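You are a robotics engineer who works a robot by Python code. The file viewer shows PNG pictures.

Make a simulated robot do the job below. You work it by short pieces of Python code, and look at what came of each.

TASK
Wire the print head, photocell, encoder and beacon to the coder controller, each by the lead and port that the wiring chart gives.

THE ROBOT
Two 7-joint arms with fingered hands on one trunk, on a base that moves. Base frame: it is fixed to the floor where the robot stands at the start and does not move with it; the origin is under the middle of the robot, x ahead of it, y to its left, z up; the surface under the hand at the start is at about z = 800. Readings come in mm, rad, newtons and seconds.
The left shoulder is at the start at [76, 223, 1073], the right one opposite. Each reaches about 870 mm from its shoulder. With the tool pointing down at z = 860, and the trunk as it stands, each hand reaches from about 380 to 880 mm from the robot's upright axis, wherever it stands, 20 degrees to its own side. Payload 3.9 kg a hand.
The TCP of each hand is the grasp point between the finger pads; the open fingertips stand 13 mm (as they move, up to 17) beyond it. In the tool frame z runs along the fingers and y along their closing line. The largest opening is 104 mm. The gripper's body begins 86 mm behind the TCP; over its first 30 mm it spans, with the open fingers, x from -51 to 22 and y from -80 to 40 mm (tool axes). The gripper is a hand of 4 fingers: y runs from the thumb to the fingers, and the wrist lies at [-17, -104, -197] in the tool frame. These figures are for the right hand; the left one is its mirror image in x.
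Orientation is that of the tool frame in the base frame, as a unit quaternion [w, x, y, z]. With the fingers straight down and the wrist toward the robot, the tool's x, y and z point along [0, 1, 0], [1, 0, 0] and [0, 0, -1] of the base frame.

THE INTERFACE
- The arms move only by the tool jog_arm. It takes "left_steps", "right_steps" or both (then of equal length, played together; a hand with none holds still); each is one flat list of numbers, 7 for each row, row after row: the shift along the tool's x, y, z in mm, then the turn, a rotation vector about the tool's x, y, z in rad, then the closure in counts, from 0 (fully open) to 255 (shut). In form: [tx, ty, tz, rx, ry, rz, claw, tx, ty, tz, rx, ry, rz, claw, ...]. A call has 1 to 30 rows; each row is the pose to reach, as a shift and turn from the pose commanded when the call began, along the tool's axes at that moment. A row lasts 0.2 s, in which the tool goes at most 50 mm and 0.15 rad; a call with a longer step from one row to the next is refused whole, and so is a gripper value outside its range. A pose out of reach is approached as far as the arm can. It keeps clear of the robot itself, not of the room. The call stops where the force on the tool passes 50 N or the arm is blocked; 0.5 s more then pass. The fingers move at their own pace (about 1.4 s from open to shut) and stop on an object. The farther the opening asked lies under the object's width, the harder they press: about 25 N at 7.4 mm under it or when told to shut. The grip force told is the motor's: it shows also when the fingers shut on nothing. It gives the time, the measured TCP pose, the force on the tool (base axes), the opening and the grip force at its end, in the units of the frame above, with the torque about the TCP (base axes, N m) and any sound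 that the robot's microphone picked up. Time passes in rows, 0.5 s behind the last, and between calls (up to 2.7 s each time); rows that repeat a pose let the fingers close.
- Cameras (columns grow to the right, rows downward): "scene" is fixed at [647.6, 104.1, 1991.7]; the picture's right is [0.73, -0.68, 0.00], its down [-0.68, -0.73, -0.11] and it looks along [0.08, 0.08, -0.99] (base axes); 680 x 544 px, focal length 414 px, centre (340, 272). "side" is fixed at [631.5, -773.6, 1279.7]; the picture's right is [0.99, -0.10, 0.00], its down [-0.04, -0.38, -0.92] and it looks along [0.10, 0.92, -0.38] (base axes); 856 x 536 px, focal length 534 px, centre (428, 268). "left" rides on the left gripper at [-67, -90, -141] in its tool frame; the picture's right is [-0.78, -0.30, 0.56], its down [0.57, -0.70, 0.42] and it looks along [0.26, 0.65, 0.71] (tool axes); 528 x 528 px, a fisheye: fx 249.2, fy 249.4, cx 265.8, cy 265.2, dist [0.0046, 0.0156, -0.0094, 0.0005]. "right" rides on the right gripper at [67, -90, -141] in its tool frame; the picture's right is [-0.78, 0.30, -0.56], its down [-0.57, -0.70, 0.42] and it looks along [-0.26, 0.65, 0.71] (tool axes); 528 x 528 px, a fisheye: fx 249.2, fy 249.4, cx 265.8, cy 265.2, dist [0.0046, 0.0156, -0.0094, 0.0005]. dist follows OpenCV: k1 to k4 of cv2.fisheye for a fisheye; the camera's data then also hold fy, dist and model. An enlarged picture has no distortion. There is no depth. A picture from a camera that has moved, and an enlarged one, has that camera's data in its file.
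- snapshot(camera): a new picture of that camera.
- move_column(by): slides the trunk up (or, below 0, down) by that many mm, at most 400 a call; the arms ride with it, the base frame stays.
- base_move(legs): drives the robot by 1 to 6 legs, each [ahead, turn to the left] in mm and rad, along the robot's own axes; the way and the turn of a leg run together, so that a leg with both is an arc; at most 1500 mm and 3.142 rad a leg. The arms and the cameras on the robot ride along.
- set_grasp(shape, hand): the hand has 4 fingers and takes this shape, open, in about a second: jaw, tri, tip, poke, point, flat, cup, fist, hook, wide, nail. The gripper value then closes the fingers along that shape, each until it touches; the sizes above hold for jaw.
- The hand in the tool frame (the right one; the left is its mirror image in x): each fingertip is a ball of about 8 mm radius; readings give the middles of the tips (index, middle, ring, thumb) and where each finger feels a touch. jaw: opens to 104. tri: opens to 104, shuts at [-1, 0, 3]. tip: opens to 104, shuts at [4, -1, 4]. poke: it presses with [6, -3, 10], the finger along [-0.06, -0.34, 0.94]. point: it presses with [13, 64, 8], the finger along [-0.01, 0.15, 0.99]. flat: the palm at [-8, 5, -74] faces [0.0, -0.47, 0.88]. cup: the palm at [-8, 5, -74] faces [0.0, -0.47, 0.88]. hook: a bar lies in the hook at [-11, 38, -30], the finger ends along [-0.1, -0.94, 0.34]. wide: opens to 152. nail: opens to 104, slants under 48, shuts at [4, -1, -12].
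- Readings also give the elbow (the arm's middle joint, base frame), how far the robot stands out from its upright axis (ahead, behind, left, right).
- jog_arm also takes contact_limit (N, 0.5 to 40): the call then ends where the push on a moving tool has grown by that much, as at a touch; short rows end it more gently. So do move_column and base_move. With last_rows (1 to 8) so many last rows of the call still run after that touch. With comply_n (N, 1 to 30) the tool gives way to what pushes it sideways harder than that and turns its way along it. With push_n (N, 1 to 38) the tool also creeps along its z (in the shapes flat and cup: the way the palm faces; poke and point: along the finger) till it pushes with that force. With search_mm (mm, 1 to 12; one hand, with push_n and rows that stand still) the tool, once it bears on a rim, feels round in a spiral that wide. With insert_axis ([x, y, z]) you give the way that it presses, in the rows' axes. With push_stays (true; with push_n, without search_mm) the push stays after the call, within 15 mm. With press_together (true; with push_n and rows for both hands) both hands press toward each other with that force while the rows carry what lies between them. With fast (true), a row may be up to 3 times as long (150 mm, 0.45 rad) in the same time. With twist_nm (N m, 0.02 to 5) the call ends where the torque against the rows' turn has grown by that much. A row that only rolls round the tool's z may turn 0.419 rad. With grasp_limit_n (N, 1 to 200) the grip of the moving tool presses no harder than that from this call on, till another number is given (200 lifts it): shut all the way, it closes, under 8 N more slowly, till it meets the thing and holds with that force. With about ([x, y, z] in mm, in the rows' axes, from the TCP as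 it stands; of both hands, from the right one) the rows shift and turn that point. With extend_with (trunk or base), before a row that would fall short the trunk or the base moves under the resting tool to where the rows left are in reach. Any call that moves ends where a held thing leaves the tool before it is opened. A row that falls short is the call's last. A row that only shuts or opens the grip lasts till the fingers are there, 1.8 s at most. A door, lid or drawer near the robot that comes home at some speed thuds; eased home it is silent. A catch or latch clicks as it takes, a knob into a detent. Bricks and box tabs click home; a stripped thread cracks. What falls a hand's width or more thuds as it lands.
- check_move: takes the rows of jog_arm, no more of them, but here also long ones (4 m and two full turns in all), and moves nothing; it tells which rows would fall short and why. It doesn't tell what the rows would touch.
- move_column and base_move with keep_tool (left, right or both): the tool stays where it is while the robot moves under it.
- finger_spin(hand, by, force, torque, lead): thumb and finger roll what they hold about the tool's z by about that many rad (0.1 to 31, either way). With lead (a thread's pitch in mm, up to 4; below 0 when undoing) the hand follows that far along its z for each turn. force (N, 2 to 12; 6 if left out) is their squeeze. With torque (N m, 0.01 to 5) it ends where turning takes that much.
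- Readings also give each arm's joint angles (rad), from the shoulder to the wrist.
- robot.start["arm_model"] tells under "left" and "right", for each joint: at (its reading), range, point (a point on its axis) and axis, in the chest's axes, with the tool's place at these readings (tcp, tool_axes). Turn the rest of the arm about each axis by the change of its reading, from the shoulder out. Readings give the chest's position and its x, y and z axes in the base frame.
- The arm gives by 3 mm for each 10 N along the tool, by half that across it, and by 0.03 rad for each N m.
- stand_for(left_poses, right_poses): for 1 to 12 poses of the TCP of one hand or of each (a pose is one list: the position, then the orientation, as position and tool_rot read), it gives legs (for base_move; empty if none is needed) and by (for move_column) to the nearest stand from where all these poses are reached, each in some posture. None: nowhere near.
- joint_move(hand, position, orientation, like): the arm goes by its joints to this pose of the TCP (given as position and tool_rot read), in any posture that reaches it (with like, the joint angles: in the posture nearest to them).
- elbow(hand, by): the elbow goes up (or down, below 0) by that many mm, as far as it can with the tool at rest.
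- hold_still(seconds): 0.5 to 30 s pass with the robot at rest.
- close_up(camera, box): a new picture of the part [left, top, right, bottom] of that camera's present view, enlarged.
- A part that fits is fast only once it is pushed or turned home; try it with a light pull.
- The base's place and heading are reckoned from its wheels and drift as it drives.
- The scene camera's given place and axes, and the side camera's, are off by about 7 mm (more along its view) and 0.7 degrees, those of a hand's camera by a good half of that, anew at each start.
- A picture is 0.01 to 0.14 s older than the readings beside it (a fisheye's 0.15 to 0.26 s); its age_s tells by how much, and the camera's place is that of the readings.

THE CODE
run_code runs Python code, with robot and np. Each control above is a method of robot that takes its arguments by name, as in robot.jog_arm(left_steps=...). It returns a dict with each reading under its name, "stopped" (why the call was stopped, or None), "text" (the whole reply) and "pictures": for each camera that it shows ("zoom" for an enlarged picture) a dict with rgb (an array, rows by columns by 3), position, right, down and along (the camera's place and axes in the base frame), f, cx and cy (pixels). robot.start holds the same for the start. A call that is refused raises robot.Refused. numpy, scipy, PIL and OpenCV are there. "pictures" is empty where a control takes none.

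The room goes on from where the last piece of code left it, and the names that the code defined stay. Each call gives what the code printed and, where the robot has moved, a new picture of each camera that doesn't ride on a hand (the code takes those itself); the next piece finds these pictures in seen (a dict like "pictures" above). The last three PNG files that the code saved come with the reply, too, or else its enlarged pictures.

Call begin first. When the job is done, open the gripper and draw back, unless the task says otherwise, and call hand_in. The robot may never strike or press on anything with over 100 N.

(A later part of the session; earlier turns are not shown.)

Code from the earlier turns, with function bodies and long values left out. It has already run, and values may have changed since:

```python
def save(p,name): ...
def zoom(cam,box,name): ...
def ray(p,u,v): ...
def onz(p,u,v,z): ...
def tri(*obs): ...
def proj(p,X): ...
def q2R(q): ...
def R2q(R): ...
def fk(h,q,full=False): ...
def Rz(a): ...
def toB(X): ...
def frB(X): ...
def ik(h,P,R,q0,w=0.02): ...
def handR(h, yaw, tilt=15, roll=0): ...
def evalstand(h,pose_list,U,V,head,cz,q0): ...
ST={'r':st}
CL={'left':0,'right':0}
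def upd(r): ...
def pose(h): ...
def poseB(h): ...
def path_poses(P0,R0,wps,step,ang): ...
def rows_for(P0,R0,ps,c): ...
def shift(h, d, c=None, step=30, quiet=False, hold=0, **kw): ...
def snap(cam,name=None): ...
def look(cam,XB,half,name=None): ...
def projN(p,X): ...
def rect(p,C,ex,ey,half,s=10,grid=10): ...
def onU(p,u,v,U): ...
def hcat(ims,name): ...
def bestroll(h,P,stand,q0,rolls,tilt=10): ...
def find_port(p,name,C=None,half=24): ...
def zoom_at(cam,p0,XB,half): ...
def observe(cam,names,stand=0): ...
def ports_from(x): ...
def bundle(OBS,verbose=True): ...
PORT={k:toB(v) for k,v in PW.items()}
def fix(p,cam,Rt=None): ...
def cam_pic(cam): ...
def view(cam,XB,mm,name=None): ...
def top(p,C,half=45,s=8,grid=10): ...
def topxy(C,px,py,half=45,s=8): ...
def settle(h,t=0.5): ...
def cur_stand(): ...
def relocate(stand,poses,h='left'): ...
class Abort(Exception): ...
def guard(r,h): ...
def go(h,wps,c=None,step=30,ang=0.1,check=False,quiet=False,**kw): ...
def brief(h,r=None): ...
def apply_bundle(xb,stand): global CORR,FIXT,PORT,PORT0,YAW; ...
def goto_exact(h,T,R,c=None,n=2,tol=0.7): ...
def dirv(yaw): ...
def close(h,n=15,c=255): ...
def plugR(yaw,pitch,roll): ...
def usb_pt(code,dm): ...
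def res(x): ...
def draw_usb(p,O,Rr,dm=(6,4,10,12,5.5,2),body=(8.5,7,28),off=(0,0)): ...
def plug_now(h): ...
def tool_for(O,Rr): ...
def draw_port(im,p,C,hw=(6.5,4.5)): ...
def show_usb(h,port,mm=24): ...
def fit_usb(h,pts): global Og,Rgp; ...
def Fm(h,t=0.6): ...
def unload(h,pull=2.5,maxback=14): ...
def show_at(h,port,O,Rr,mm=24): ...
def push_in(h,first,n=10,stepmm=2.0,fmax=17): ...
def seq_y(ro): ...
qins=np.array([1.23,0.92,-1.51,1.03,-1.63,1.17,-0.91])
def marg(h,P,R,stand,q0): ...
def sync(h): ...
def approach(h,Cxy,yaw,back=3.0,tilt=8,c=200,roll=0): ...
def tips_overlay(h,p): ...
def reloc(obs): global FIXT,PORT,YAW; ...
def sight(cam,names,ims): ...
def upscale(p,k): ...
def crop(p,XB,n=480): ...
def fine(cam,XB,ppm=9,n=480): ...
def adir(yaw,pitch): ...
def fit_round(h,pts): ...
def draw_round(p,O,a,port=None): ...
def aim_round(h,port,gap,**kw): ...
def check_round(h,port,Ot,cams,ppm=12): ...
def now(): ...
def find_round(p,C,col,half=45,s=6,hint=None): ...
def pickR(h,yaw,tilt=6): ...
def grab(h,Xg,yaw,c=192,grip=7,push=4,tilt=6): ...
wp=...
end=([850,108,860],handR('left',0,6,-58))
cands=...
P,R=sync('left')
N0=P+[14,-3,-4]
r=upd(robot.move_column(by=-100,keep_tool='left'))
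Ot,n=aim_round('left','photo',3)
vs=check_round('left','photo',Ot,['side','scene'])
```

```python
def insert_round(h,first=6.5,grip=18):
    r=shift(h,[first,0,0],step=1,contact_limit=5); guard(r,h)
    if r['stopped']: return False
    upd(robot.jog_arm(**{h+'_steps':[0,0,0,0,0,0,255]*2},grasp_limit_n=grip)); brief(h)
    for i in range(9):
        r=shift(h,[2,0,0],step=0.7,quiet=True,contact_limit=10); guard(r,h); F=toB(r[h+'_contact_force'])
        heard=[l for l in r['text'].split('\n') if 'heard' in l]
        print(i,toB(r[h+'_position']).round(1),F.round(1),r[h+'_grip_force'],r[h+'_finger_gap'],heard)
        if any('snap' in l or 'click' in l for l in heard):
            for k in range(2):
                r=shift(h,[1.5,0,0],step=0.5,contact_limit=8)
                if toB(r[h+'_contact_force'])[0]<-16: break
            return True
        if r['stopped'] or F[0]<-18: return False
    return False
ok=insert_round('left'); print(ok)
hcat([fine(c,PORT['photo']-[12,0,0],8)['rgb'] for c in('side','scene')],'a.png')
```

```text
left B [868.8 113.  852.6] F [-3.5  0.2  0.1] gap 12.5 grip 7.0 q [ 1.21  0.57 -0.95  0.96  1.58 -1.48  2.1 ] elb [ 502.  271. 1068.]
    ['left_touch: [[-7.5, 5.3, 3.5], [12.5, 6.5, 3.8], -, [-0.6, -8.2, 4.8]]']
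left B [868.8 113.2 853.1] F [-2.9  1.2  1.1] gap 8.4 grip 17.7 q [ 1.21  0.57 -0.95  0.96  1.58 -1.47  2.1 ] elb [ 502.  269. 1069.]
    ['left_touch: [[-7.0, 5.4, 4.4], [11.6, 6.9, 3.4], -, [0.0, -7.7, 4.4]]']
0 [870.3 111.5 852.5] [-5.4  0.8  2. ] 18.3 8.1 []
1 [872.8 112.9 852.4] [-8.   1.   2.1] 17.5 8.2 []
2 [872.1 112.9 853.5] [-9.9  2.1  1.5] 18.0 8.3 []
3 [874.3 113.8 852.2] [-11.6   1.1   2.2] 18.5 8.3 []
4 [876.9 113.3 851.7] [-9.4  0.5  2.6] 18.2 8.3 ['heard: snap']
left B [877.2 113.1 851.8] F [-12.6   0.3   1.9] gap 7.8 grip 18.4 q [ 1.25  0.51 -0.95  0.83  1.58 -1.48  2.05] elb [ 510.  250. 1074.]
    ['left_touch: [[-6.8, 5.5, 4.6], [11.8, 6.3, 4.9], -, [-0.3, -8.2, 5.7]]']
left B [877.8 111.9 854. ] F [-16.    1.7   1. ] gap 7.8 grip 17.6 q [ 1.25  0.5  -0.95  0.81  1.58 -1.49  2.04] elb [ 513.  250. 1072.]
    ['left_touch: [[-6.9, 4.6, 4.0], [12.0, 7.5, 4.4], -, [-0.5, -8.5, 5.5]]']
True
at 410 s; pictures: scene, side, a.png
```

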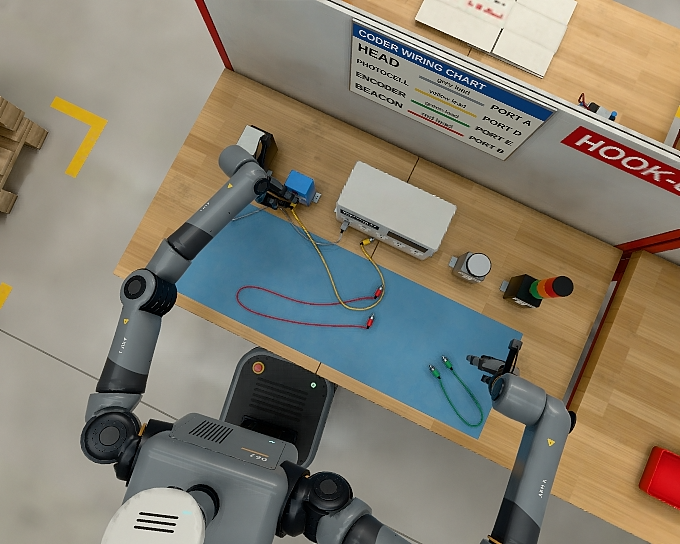

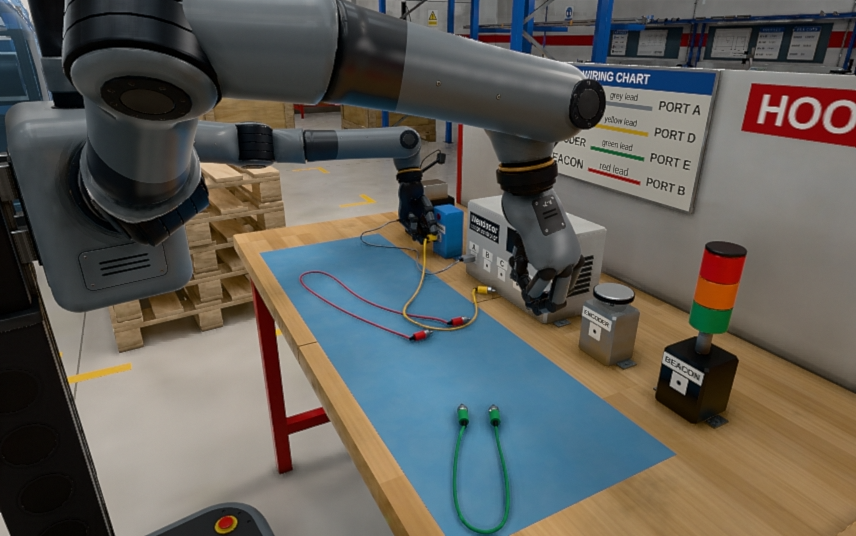

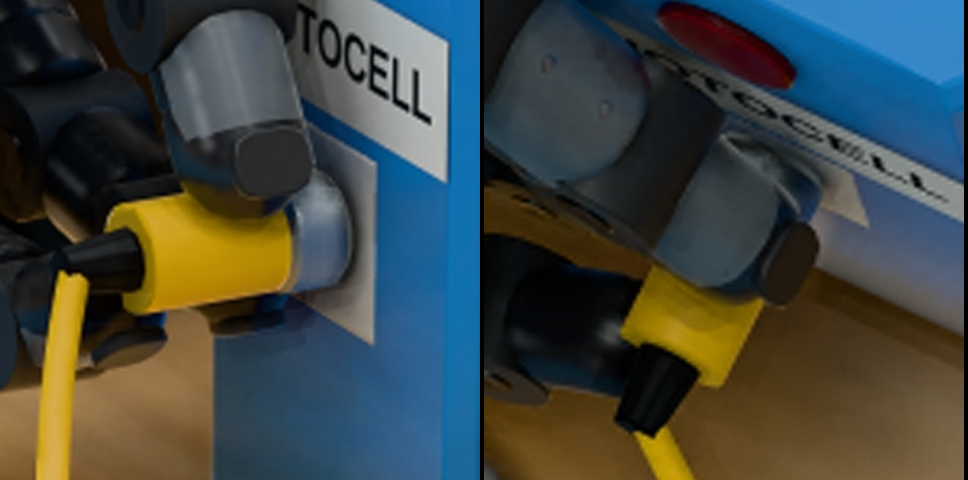

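```python
def release(h,c=203):
    F=unload(h,pull=2,maxback=20)
    shift(h,[1.5,0,0],quiet=True)
    r=shift(h,[0,0,0],c=c,hold=3); guard(r,h)
    P,R=poseB(h); d=-R[:,2].copy(); d[0]=0; d/=np.linalg.norm(d)
    r=shift(h,d*28+[-4,0,0],step=3,contact_limit=4); guard(r,h)
    if r['stopped']: raise Abort('touch on the way out')
    r=shift(h,[-30,0,60],step=10,contact_limit=6); guard(r,h)
release('left')
r=upd(robot.move_column(by=100)); guard(r,'left')
hcat([fine(c,PORT['photo']-[12,0,0],8)['rgb'] for c in('side','scene')],'a.png')
C=[760,-130,807]; g=view('scene',C,170); hcat([top(g,C,140,3,50)],'b.png')
v=view('side',[780,-150,810],90,'c.png')
```

```text
back 0 F [-16.    1.    0.8] []
  back 3.0 F [-8.7  1.5  1.5] []
  back 6.0 F [-2.2  1.5  1.9] []
  back 7.4 F [-0.7  1.7  2. ] []
  back 8.4 F [0.5 1.6 3. ] []
  back 9.1 F [2.2 1.7 3. ] []
left B [875.4 111.7 852.2] F [ 0.1 -0.2  0. ] gap 21.7 grip 0.1 q [ 1.23  0.54 -0.95  0.9   1.57 -1.48  2.08] elb [ 508.  263. 1066.]
left B [872.4 136.2 867.4] F [ 0.1  0.1 -0.1] gap 21.7 grip 0.0 q [ 1.22  0.59 -0.93  0.92  1.58 -1.51  2.06] elb [ 504.  276. 1074.]
left B [843.1 134.6 926.8] F [0.1 0.9 0.2] gap 21.7 grip 0.0 q [ 1.19  0.75 -0.86  1.22  1.62 -1.6   2.22] elb [ 479.  320. 1085.]
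at 426 s; pictures: scene, side, a.png, b.png, c.png
```

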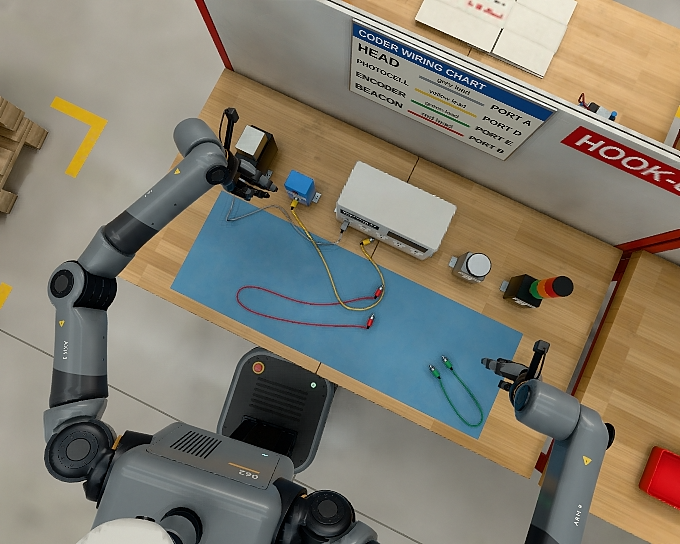

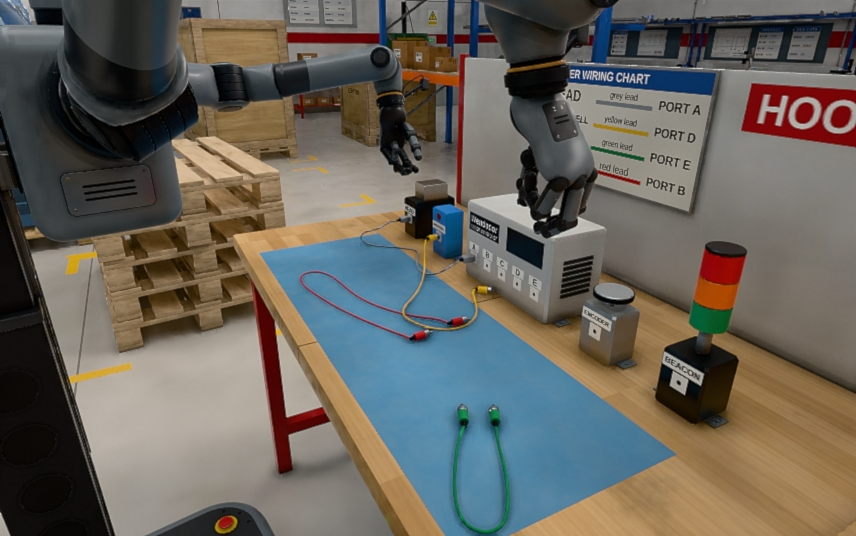

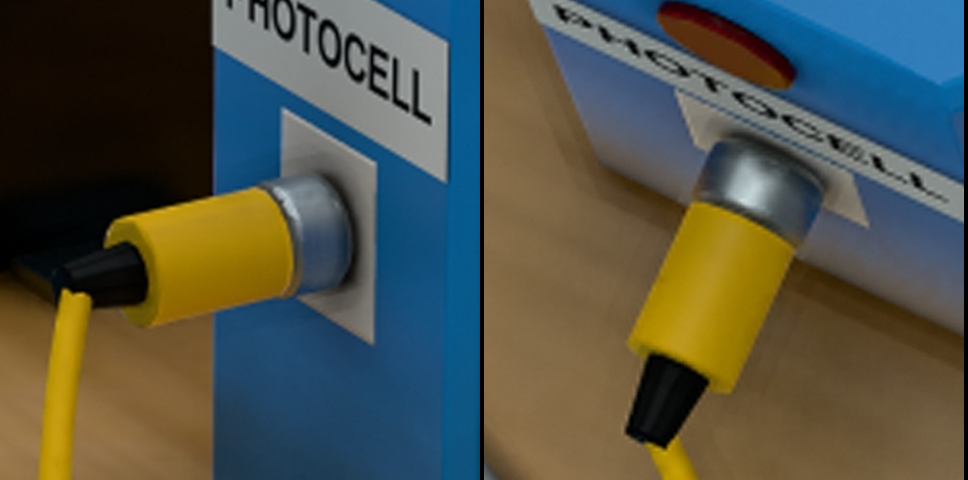

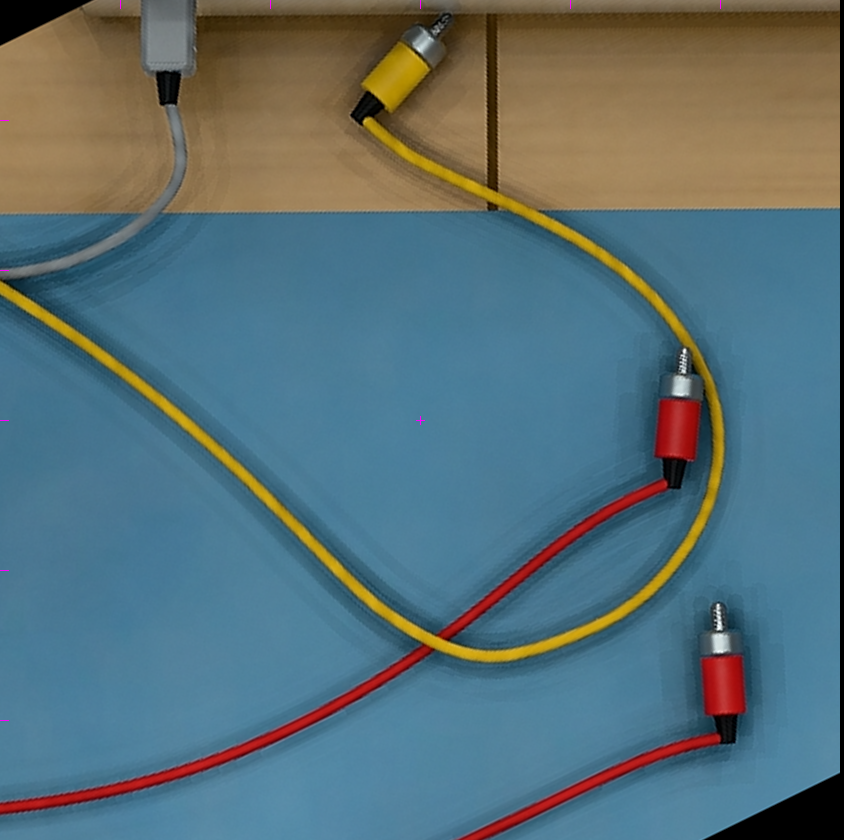

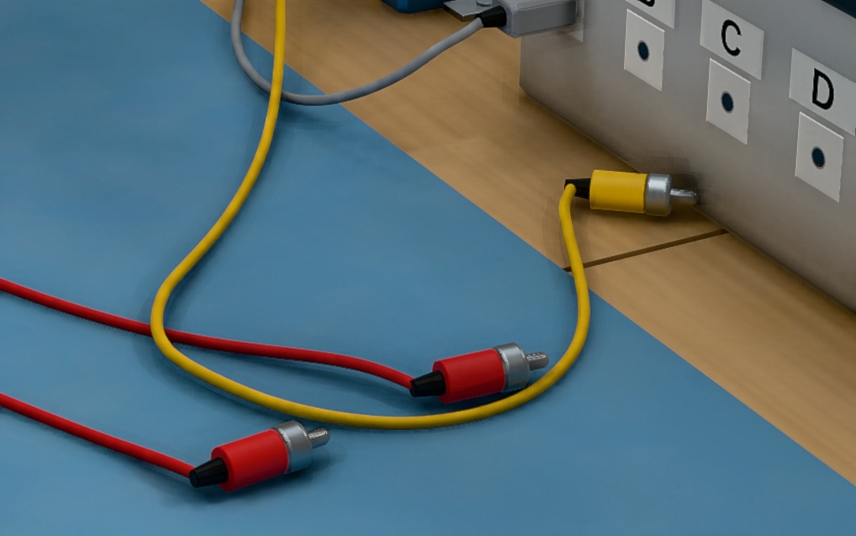

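```python
go('left',[([760,150,1040],handR('left',-60,5,-30)),([680,200,1050],handR('left',-120,0,0))],quiet=True)
r=upd(robot.set_grasp(shape='poke',hand='right')); CL['right']=0
Rh=handR('right',85,0,-32); ballR=np.array([6.7,0,3.1])
X1,yw1,im=find_round(view('scene',[877,-124,807],60),[877,-124,807],'yellow',hint=-40)
tipT=np.array([856,-141,808.5]); T=tipT-Rh@ballR
wp=[([720,-330,1020],handR('right',50,0,0)),(T+[-25,0,70],Rh),(T+[0,0,25],Rh)]
for o in evalstand('right',wp+[(T,Rh),(T+[-120,15,0],Rh)],*cur_stand(),ST['r']['right_joint angles']): print('  ',o[0],'%.0f %.2f %.2f'%o[1:4],o[4].round())
if go('right',wp+[(T,Rh),(T+[-120,15,0],Rh)],check=True):
    go('right',wp[:2]); sync('right'); go('right',wp[2:],step=8,contact_limit=3)
    P,R=sync('right'); print(P+R@ballR, ST['r']['right_fingertips'])
    v=view('right',[860,-135,815],60,'a.png'); v=view('side',[860,-135,830],50,'b.png')
```

```text
plug [ 877.4 -124.6  807. ] -42.3 size 19.8 14.1 t 433.9
   [-0.67  2.31  0.57  2.   -1.77  1.13 -1.42] 0 0.00 0.26 [ 417. -485. 1385.]
   [-1.15  2.57  0.81  1.94 -2.85  0.49 -0.91] 81 0.45 0.00 [ 492. -434. 1352.]
   [-1.15  2.57  0.77  1.91 -2.86  0.41 -0.9 ] 125 0.48 0.00 [ 492. -434. 1351.]
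   [-1.15  2.57  0.75  1.91 -2.86  0.4  -0.9 ] 143 0.50 0.00 [ 492. -435. 1351.]
   [-1.15  2.57  0.74  2.11 -2.86  0.51 -0.85] 100 0.59 0.00 [ 492. -435. 1351.]
every row is in reach
right B [ 829.  -147.   880.1] F [0.5 0.4 0.3] gap 0.0 grip 0.1 q [ 1.67  0.74 -2.15  1.81 -2.86  1.28 -0.79] elb [ 593. -330. 1284.]
right B [ 853.4 -147.7  838.3] F [-0.5  0.5  0. ] gap 0.0 grip 0.2 q [ 1.61  0.62 -2.22  1.62 -2.88  1.19 -0.7 ] elb [ 601. -299. 1255.]
[ 855.99 -141.51  834.95] [[7.3, -0.8, 2.5], [-11.2, -3.5, -45.9], [-31.0, -7.8, -53.4], [6.7, -3.4, -39.8]]
at 443 s; pictures: scene, side, a.png, b.png
```

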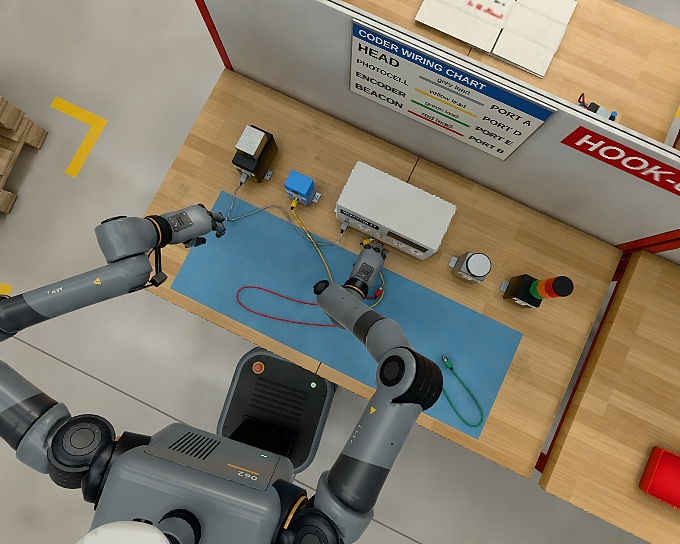

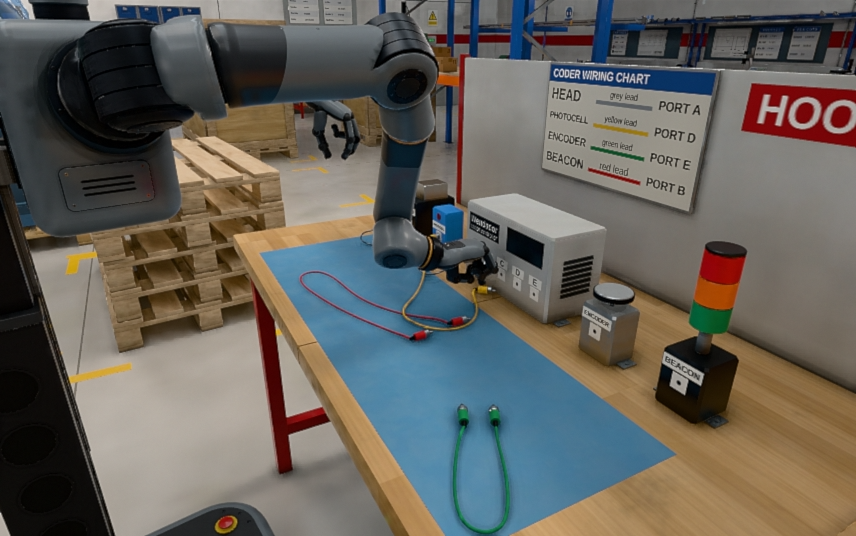

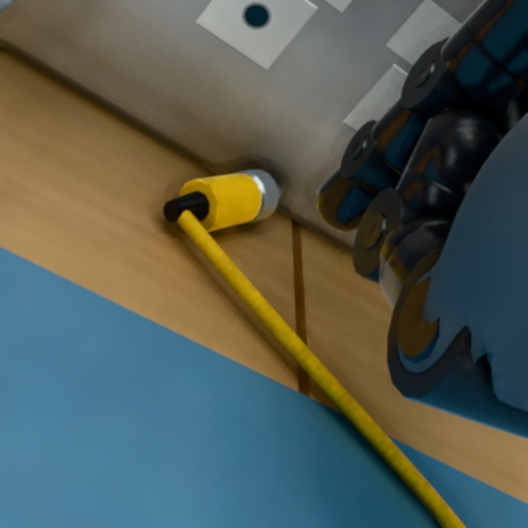

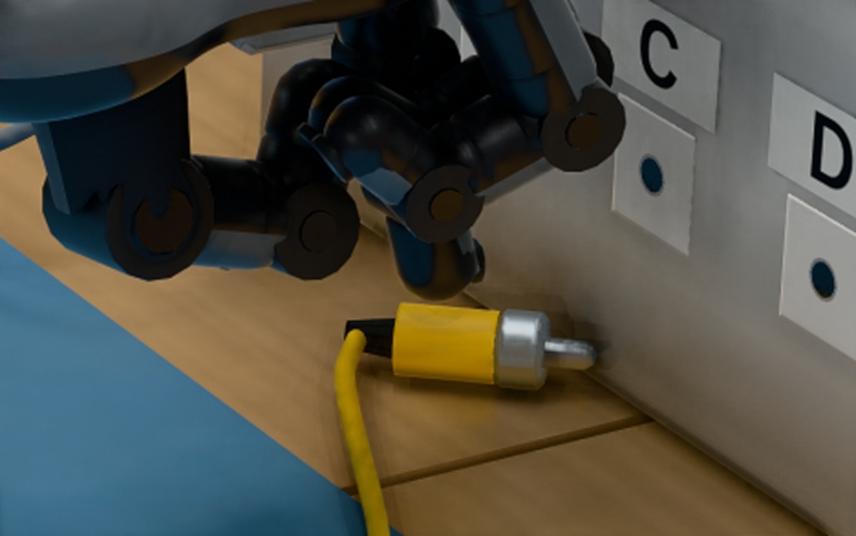

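```python
r=shift('right',[0,0,-18],step=3,contact_limit=2); guard(r,'right')
if not r['stopped']: r=shift('right',[0,0,-11],step=1,contact_limit=1.5); guard(r,'right')
P,R=sync('right'); print(P+R@ballR)
if (P+R@ballR)[2]<810:
    shift('right',[0,0,0.4],quiet=True)
    r=shift('right',[-55,5,0],step=4,contact_limit=5); guard(r,'right')
v=view('right',[830,-135,810],70,'a.png'); v=view('side',[810,-135,815],60,'b.png')
```

```text
right B [ 855.1 -148.6  820.2] F [ 0.1 -0.3  0.1] gap 0.0 grip 0.0 q [ 1.61  0.54 -2.29  1.56 -2.85  1.17 -0.63] elb [ 601. -280. 1244.]
right B [ 853.4 -148.6  809.5] F [-1.5  1.   1.4] gap 0.0 grip 0.1 q [ 1.58  0.52 -2.29  1.53 -2.86  1.17 -0.62] elb [ 606. -277. 1238.]
    ['right_touch: [[7.2, -4.1, 9.1], -, -, -]']
[ 855.1  -142.15  805.91]
right B [ 799.1 -142.9  809.9] F [ 0.8 -0.5  0.7] gap 0.0 grip 0.0 q [ 1.63  0.51 -2.31  1.72 -2.84  1.32 -0.56] elb [ 603. -270. 1243.]
    ['right_touch: [[7.0, -4.1, 8.9], -, -, -]']
at 452 s; pictures: scene, side, a.png, b.png
```

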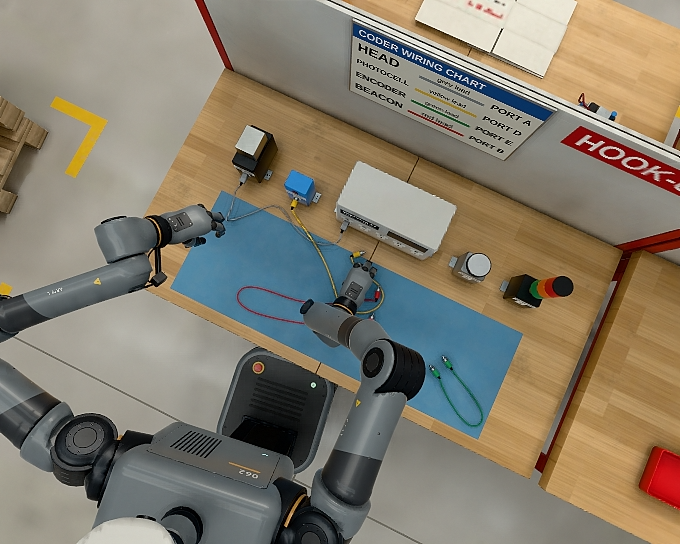

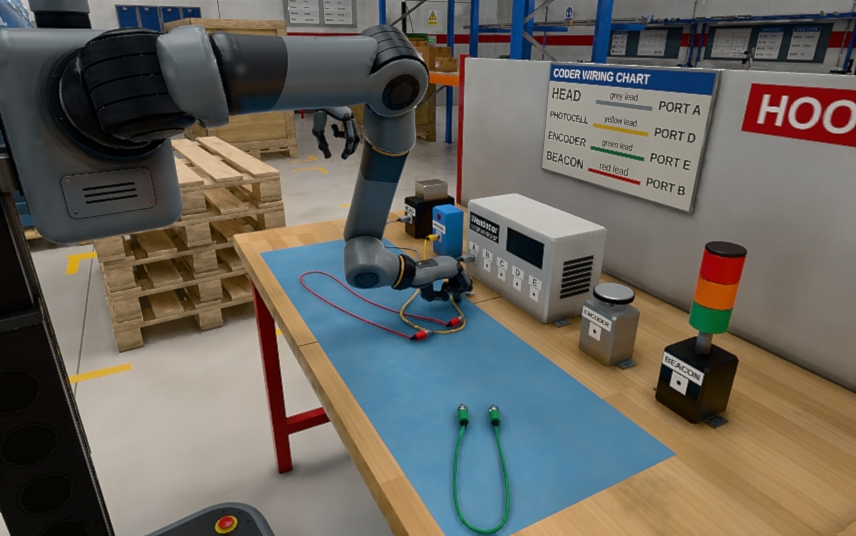

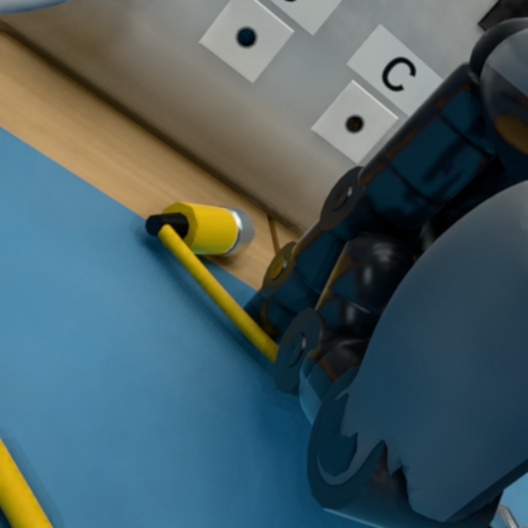

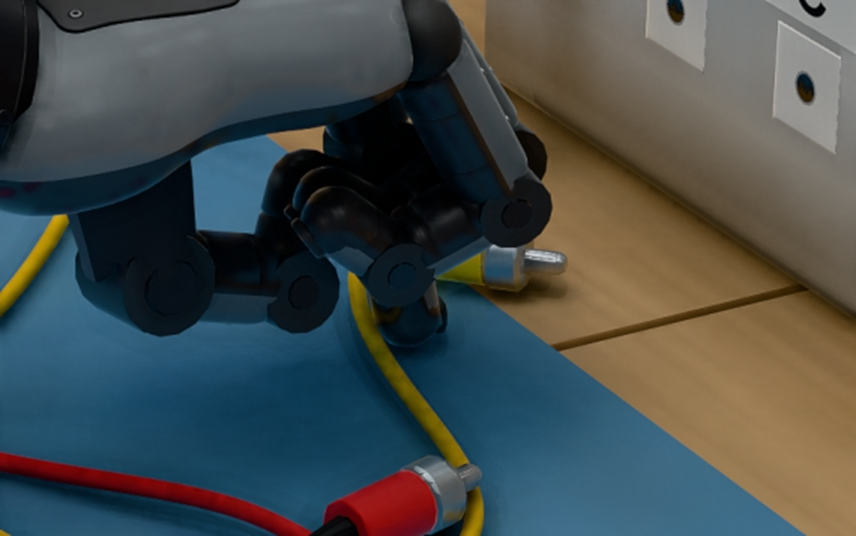

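```python
r=shift('right',[-50,5,0.2],step=4,contact_limit=5); guard(r,'right')
shift('right',[8,0,0],step=4,quiet=True)
r=shift('right',[0,0,60],step=10); guard(r,'right')
wp=[([720,-200,960],handR('right',50,0,0)),([700,-330,1000],handR('right',10,6,20))]
if go('right',wp,check=True): go('right',wp)
upd(robot.set_grasp(shape='tri',hand='right'))
C=[750,-130,807]; g=view('scene',C,170); hcat([top(g,C,140,3,50)],'b.png')
v=view('side',[760,-150,810],90,'c.png')
```

```text
right B [ 749.4 -137.9  808.8] F [ 1.3 -0.5  3.1] gap 0.0 grip 0.1 q [ 1.63  0.48 -2.3   1.84 -2.83  1.47 -0.52] elb [ 601. -263. 1242.]
    ['right_touch: [[6.8, -3.2, 8.0], -, -, -]']
right B [ 758.2 -138.1  870.2] F [-0.8 -0.3 -0.7] gap 0.0 grip 0.0 q [ 1.79  0.58 -2.29  1.98 -2.76  1.43 -0.56] elb [ 595. -277. 1299.]
every row is in reach
right B [ 701.  -331.3  998.2] F [ 0.6 -0.4  0.3] gap 0.0 grip 0.0 q [ 1.98  1.69 -2.15  1.99 -1.63  1.31 -0.94] elb [ 423. -524. 1340.]
at 464 s; pictures: scene, side, b.png, c.png
```

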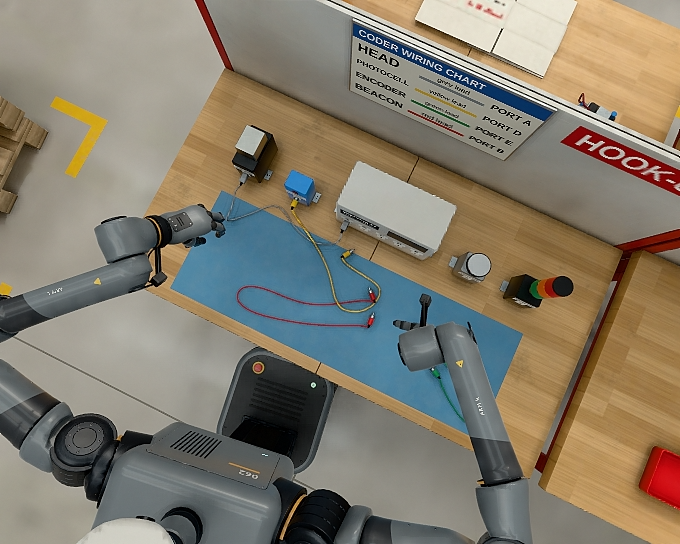

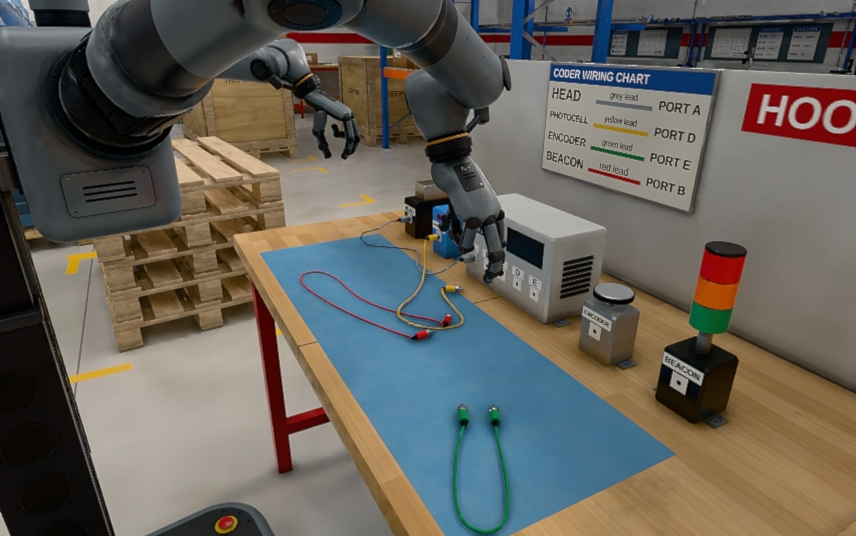

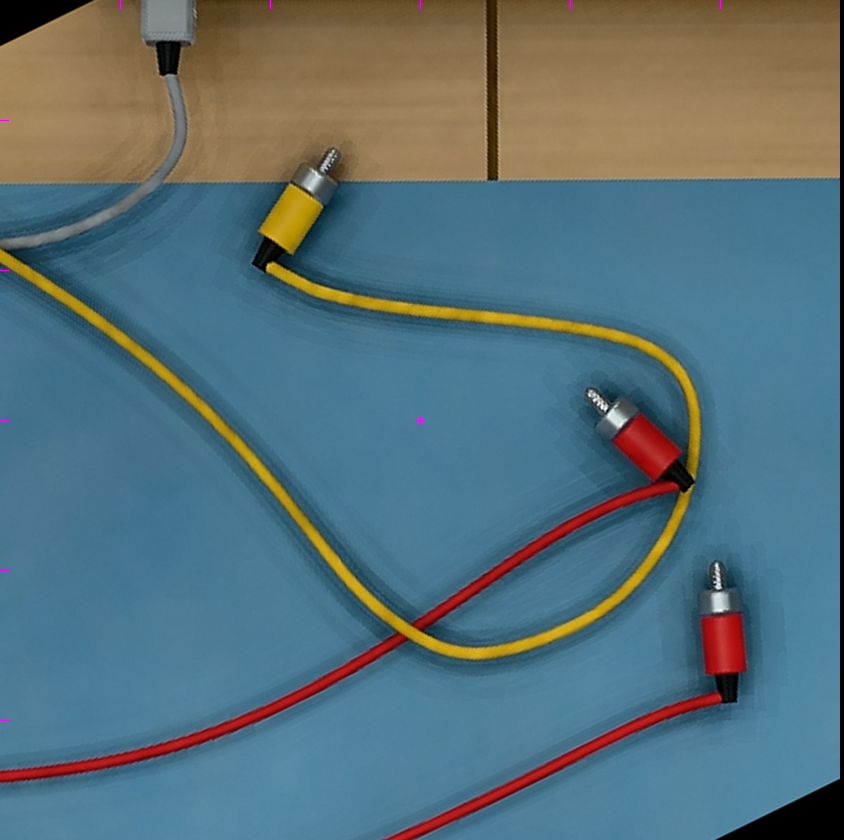

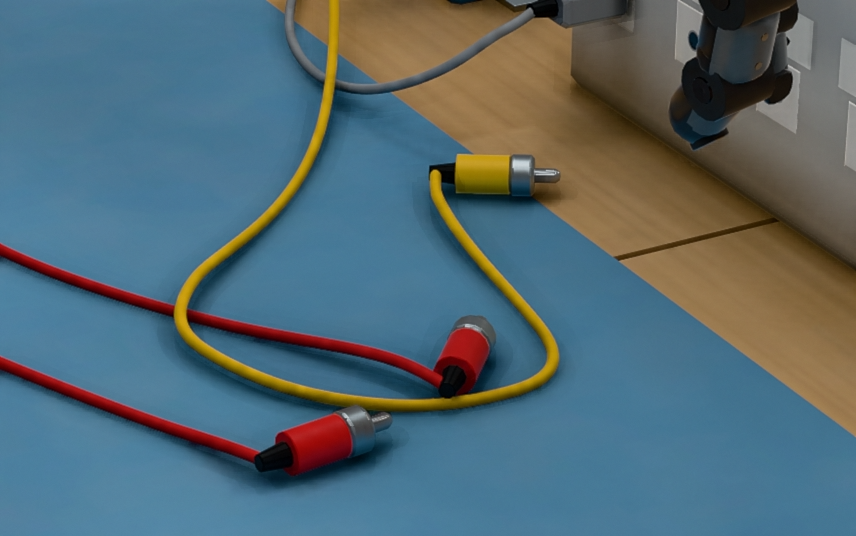

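```python
qL0=np.array([1.19,0.6,-0.95,1.02,1.58,-1.47,2.13])
U,V,hd,cz=cur_stand(); print(cur_stand())
for hd_ in (hd,-10,-25):
  for cz_ in (1130,1225):
    s_=(U,V,hd_,cz_)
    a=[marg('left',[773,-98,814],pickR('left',-32),s_,qL0)[0],marg('right',[773,-98,814],pickR('right',-32),s_,qins)[0]]
    b=[marg('left',[890,-202,852],handR('left',0,6,ro),s_,qL0)[0] for ro in (-45,-60,-75)]
    c=[marg('right',[890,-212,852],handR('right',0,6,ro),s_,qins)[0] for ro in (55,)]
    print(np.round(s_),np.array(a),np.array(b),np.array(c))
```

```text
(np.float64(188.6014818284404), np.float64(-76.70359217218223), np.float64(8.792453115848442), np.float64(1215.8))
[ 189.  -77.    9. 1130.] [0.42 0.21] [-1 -1 -1] [0.86]
[ 189.  -77.    9. 1225.] [0.36 0.25] [-1 -1 -1] [0.84]
[ 189.  -77.  -10. 1130.] [ 0.26 -1.  ] [0.34 0.42 0.55] [0.39]
[ 189.  -77.  -10. 1225.] [ 0.16 -1.  ] [0.5  0.57 0.75] [-1]
[ 189.  -77.  -25. 1130.] [ 0.17 -1.  ] [0.19 0.37 0.45] [-1]
[ 189.  -77.  -25. 1225.] [ 0.14 -1.  ] [0.44 0.48 0.67] [-1]
at 464 s; pictures: none, as the robot has not moved
```

```python
r=upd(robot.set_grasp(shape='poke',hand='right')); CL['right']=0
X1,yw1,im=find_round(view('scene',[821,-89,807],60),[821,-89,807],'yellow',hint=-32)
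tipT=X1+np.array([-9,-23,0]); tipT[2]=806.3; T=tipT-Rh@ballR
wp=[([730,-220,960],handR('right',50,0,0)),(T+[-15,0,70],Rh),(T+[0,0,22],Rh)]
assert go('right',wp+[(T,Rh),(T+[-72,-25,0],Rh)],check=True)
go('right',wp[:2],quiet=True); sync('right'); go('right',wp[2:],step=8,contact_limit=3)
sync('right'); r=go('right',[(T+[0,0,6],Rh)],step=3,contact_limit=2)
if not r['stopped']: r=shift('right',[0,0,-7],step=1,contact_limit=1.5); guard(r,'right')
P,R=sync('right'); print(P+R@ballR)
assert (P+R@ballR)[2]<808
shift('right',[0,0,0.8],quiet=True)
r=shift('right',[-68,-25,0.5],step=4,contact_limit=5); guard(r,'right')
shift('right',[8,0,0],step=4,quiet=True)
r=shift('right',[0,0,60],step=10); guard(r,'right')
wp=[([700,-220,980],handR('right',50,0,0)),([640,-400,1100],handR('right',30,6,10))]
if go('right',wp,check=True): go('right',wp)
upd(robot.set_grasp(shape='tri',hand='right'))
C=[750,-130,807]; g=view('scene',C,170); hcat([top(g,C,140,3,50)],'b.png')
```

```text
plug [820.4 -89.3 807. ] -33.2 size 19.5 13.4 t 465.9
every row is in reach
right B [ 808.6 -119.6  829.1] F [ 0.4 -0.1 -0.1] gap 0.1 grip 0.1 q [ 1.64  0.54 -2.22  1.71 -2.81  1.33 -0.66] elb [ 602. -278. 1248.]
right B [ 808.9 -120.3  815.2] F [-0.1  0.  -0.4] gap 0.1 grip 0.0 q [ 1.6   0.51 -2.22  1.67 -2.84  1.33 -0.64] elb [ 602. -271. 1236.]
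right B [ 809.5 -117.4  810. ] F [-0.1  0.   1.4] gap 0.1 grip 0.0 q [ 1.58  0.5  -2.22  1.65 -2.85  1.33 -0.64] elb [ 602. -272. 1232.]
    ["stopped in row 7 (right hand): the force on the tool changed by as much as was asked; the commanded pose now lies on the row's line, as far along as the tool got", 'right_touch: [[7.1, -4.4, 8.5], -, -, -]']
[ 812.43 -111.38  807.19]
right B [ 741.3 -143.9  809.9] F [0.2 0.3 0.1] gap 0.1 grip 0.0 q [ 1.59  0.52 -2.28  1.87 -2.87  1.51 -0.53] elb [ 604. -276. 1236.]
right B [ 747.7 -144.5  871.1] F [-0.1  0.   0.3] gap 0.1 grip 0.0 q [ 1.76  0.62 -2.27  2.01 -2.8   1.48 -0.57] elb [ 598. -288. 1290.]
every row is in reach
right B [ 640.6 -401.5 1100.7] F [-0.5 -0.1  0.1] gap 0.1 grip 0.1 q [ 2.2   2.21 -1.99  2.23 -1.81  1.65 -1.54] elb [ 301. -561. 1277.]
at 489 s; pictures: scene, side, b.png
```

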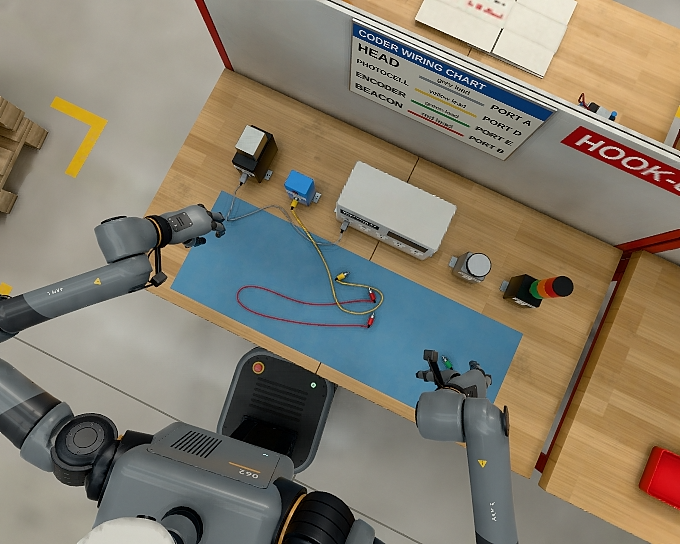

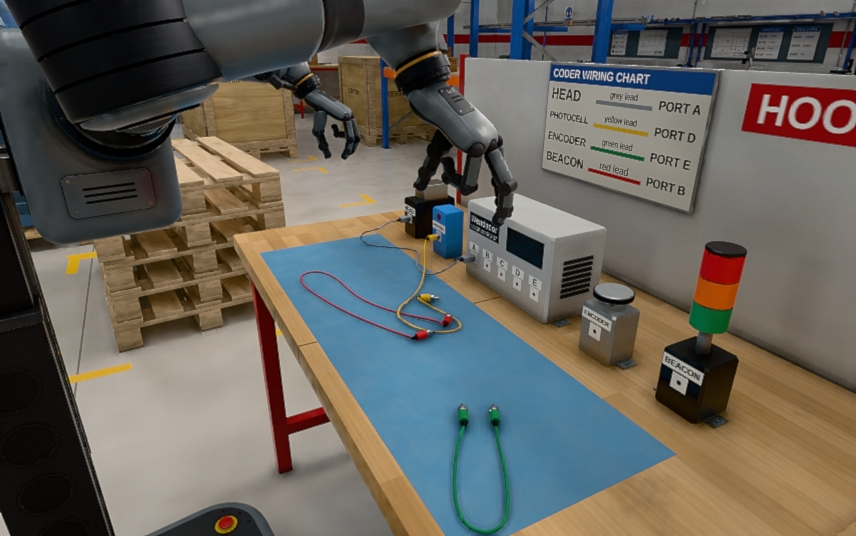

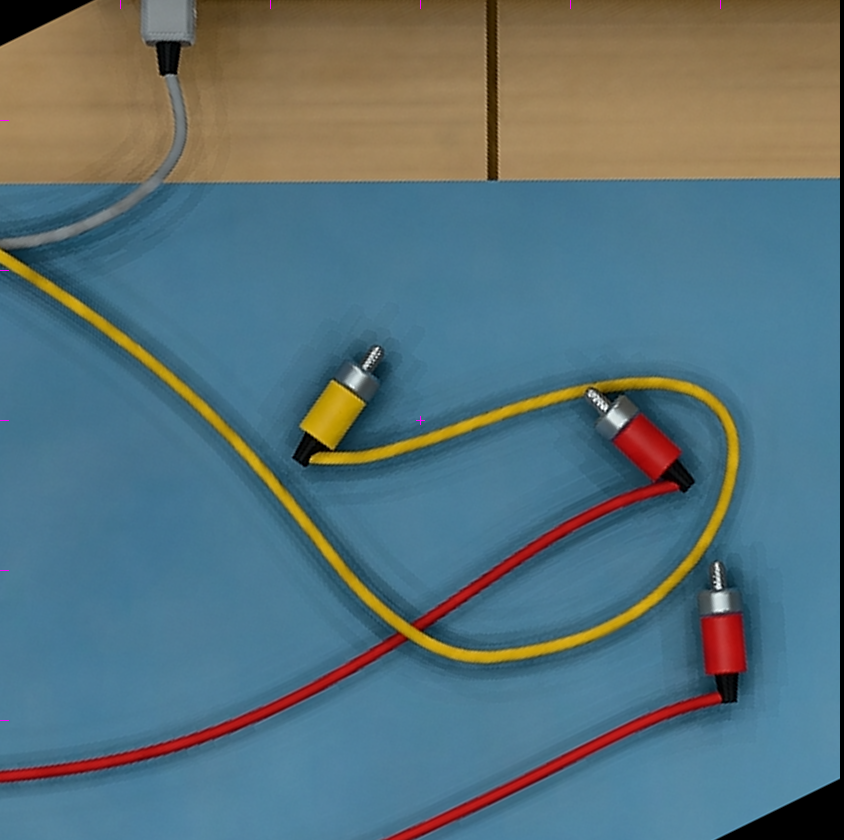

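```python
r=upd(robot.base_move(legs=[[0,np.radians(-19)]])); guard(r,'left'); guard(r,'right'); print(cur_stand())
wp=[([730,90,940],handR('left',-110,0,0))]
assert go('left',wp,check=True); go('left',wp,c=200)
ims=[]; ob=sight('left',['B','C','D','E','enc'],ims)
wp=[([740,-40,910],handR('left',-85,0,0))]
assert go('left',wp,check=True); go('left',wp)
ob+=sight('left',['B','C','D','E','enc'],ims)
hcat(ims,'a.png'); reloc(ob)
Xa=np.array([755,-103,807.]); Rp=pickR('left',-33)
wp=[(Xa-dirv(-33)*25+[0,0,68],Rp)]
assert go('left',wp+[(Xa+[0,0,6],Rp),(Xa+[-10,5,6],Rp),([800,-180,900],handR('left',-10,6,-45)),([860,-205,855],handR('left',0,6,-62)),([895,-205,855],handR('left',0,6,-62))],check=True)
go('left',wp)
X1,yw1,im1=find_round(view('left',Xa,60),Xa,'yellow',hint=-33); hcat([im1],'b.png')
```

```text
(np.float64(189.10232362379458), np.float64(-77.33538129524976), np.float64(-10.30747429956313), np.float64(1213.3))
every row is in reach
left B [731.   91.7 940.3] F [-0.   0.4  0.2] gap 22.5 grip 0.0 q [ 0.48  1.64 -0.87  2.35  0.74 -0.8   1.07] elb [ 415.  398. 1228.]
['B', 'C', 'D', 'E', 'enc']
every row is in reach
left B [740.4 -41.6 908.9] F [ 0.9 -0.1 -1.2] gap 22.5 grip 0.1 q [ 0.7   0.96 -1.07  2.16  0.4  -1.52  1.56] elb [ 516.  294. 1090.]
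['B', 'C', 'D', 'E']
shift [ 1.84 -0.11 -6.99] rms 0.98 max 1.61
every row is in reach
left B [734.  -87.6 876.2] F [-0.1  0.5  0.6] gap 22.5 grip 0.0 q [ 0.93  0.58 -1.28  1.83  0.56 -2.01  2.51] elb [ 563.  182. 1080.]
plug [ 752.5 -104.9  807. ] -34.3 size 20.0 14.6 t 496.6
at 497 s; pictures: scene, side, a.png, b.png
```

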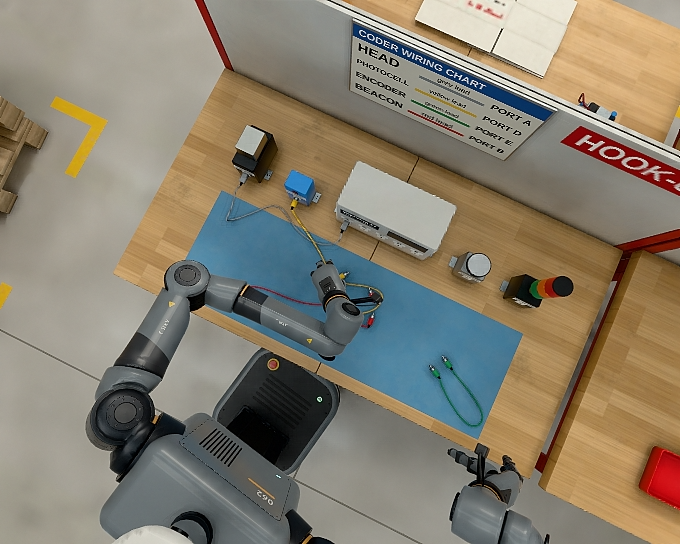

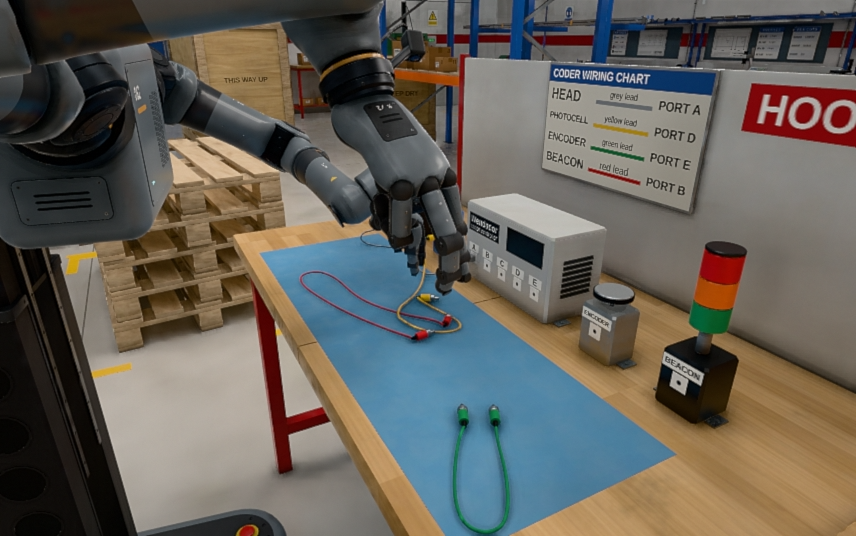

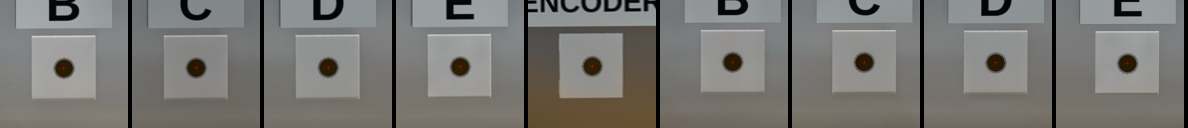

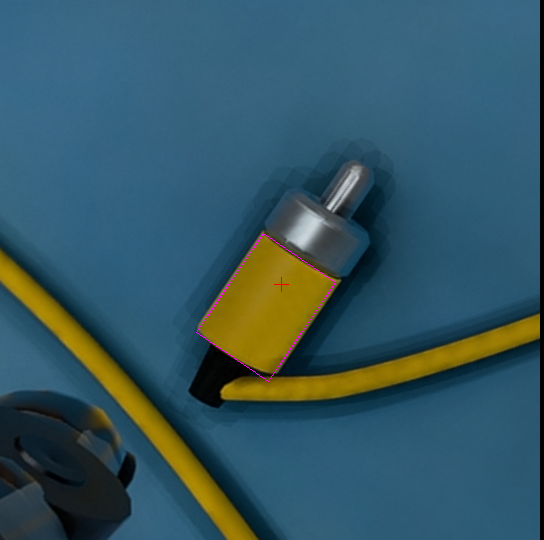

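```python
Rp=pickR('left',yw1); a=dirv(yw1); Xs=X1+a*11
sync('left'); go('left',[([Xs[0],Xs[1],830],Rp)],step=12,quiet=True)
sync('left'); r=go('left',[([Xs[0],Xs[1],818],Rp)],step=3,contact_limit=3)
r=shift('left',[0,0,-6],step=1,contact_limit=1.5); guard(r,'left')
P,R=sync('left'); print(P-Xs)
shift('left',[Xs[0]-P[0],Xs[1]-P[1],0.3],quiet=True)
r=shift('left',-a*14,step=2,contact_limit=4); guard(r,'left')
P,R=sync('left'); v=view('left',P,45)
im=top(v,[P[0],P[1],807],40,8)
hcat([v['rgb'],im],'a.png'); v=view('side',P,35,'b.png'); print(P,yw1)
```

```text
left B [ 760.1 -109.7  819.4] F [0.  0.  0.6] gap 22.5 grip 0.1 q [ 0.94  0.46 -1.36  1.56  0.53 -1.84  2.48] elb [ 564.  146. 1069.]
left B [ 761.1 -111.1  813.1] F [ 0.1 -0.7 -0.9] gap 22.5 grip 0.1 q [ 0.94  0.45 -1.37  1.55  0.52 -1.83  2.48] elb [ 558.  144. 1065.]
    ["stopped in row 6 (left hand): the force on the tool changed by as much as was asked; the commanded pose now lies on the row's line, as far along as the tool got", 'left_touch: [-, -, -, [2.1, -22.6, 13.4]]']
[0.51 0.49 6.27]
left B [ 748.8 -103.5  813.6] F [-0.  -1.9  0. ] gap 22.5 grip 0.0 q [ 0.91  0.48 -1.36  1.61  0.51 -1.85  2.5 ] elb [ 554.  155. 1062.]
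[ 750.05 -103.34  812.37] -34.2868764289089
at 504 s; pictures: scene, side, a.png, b.png
```

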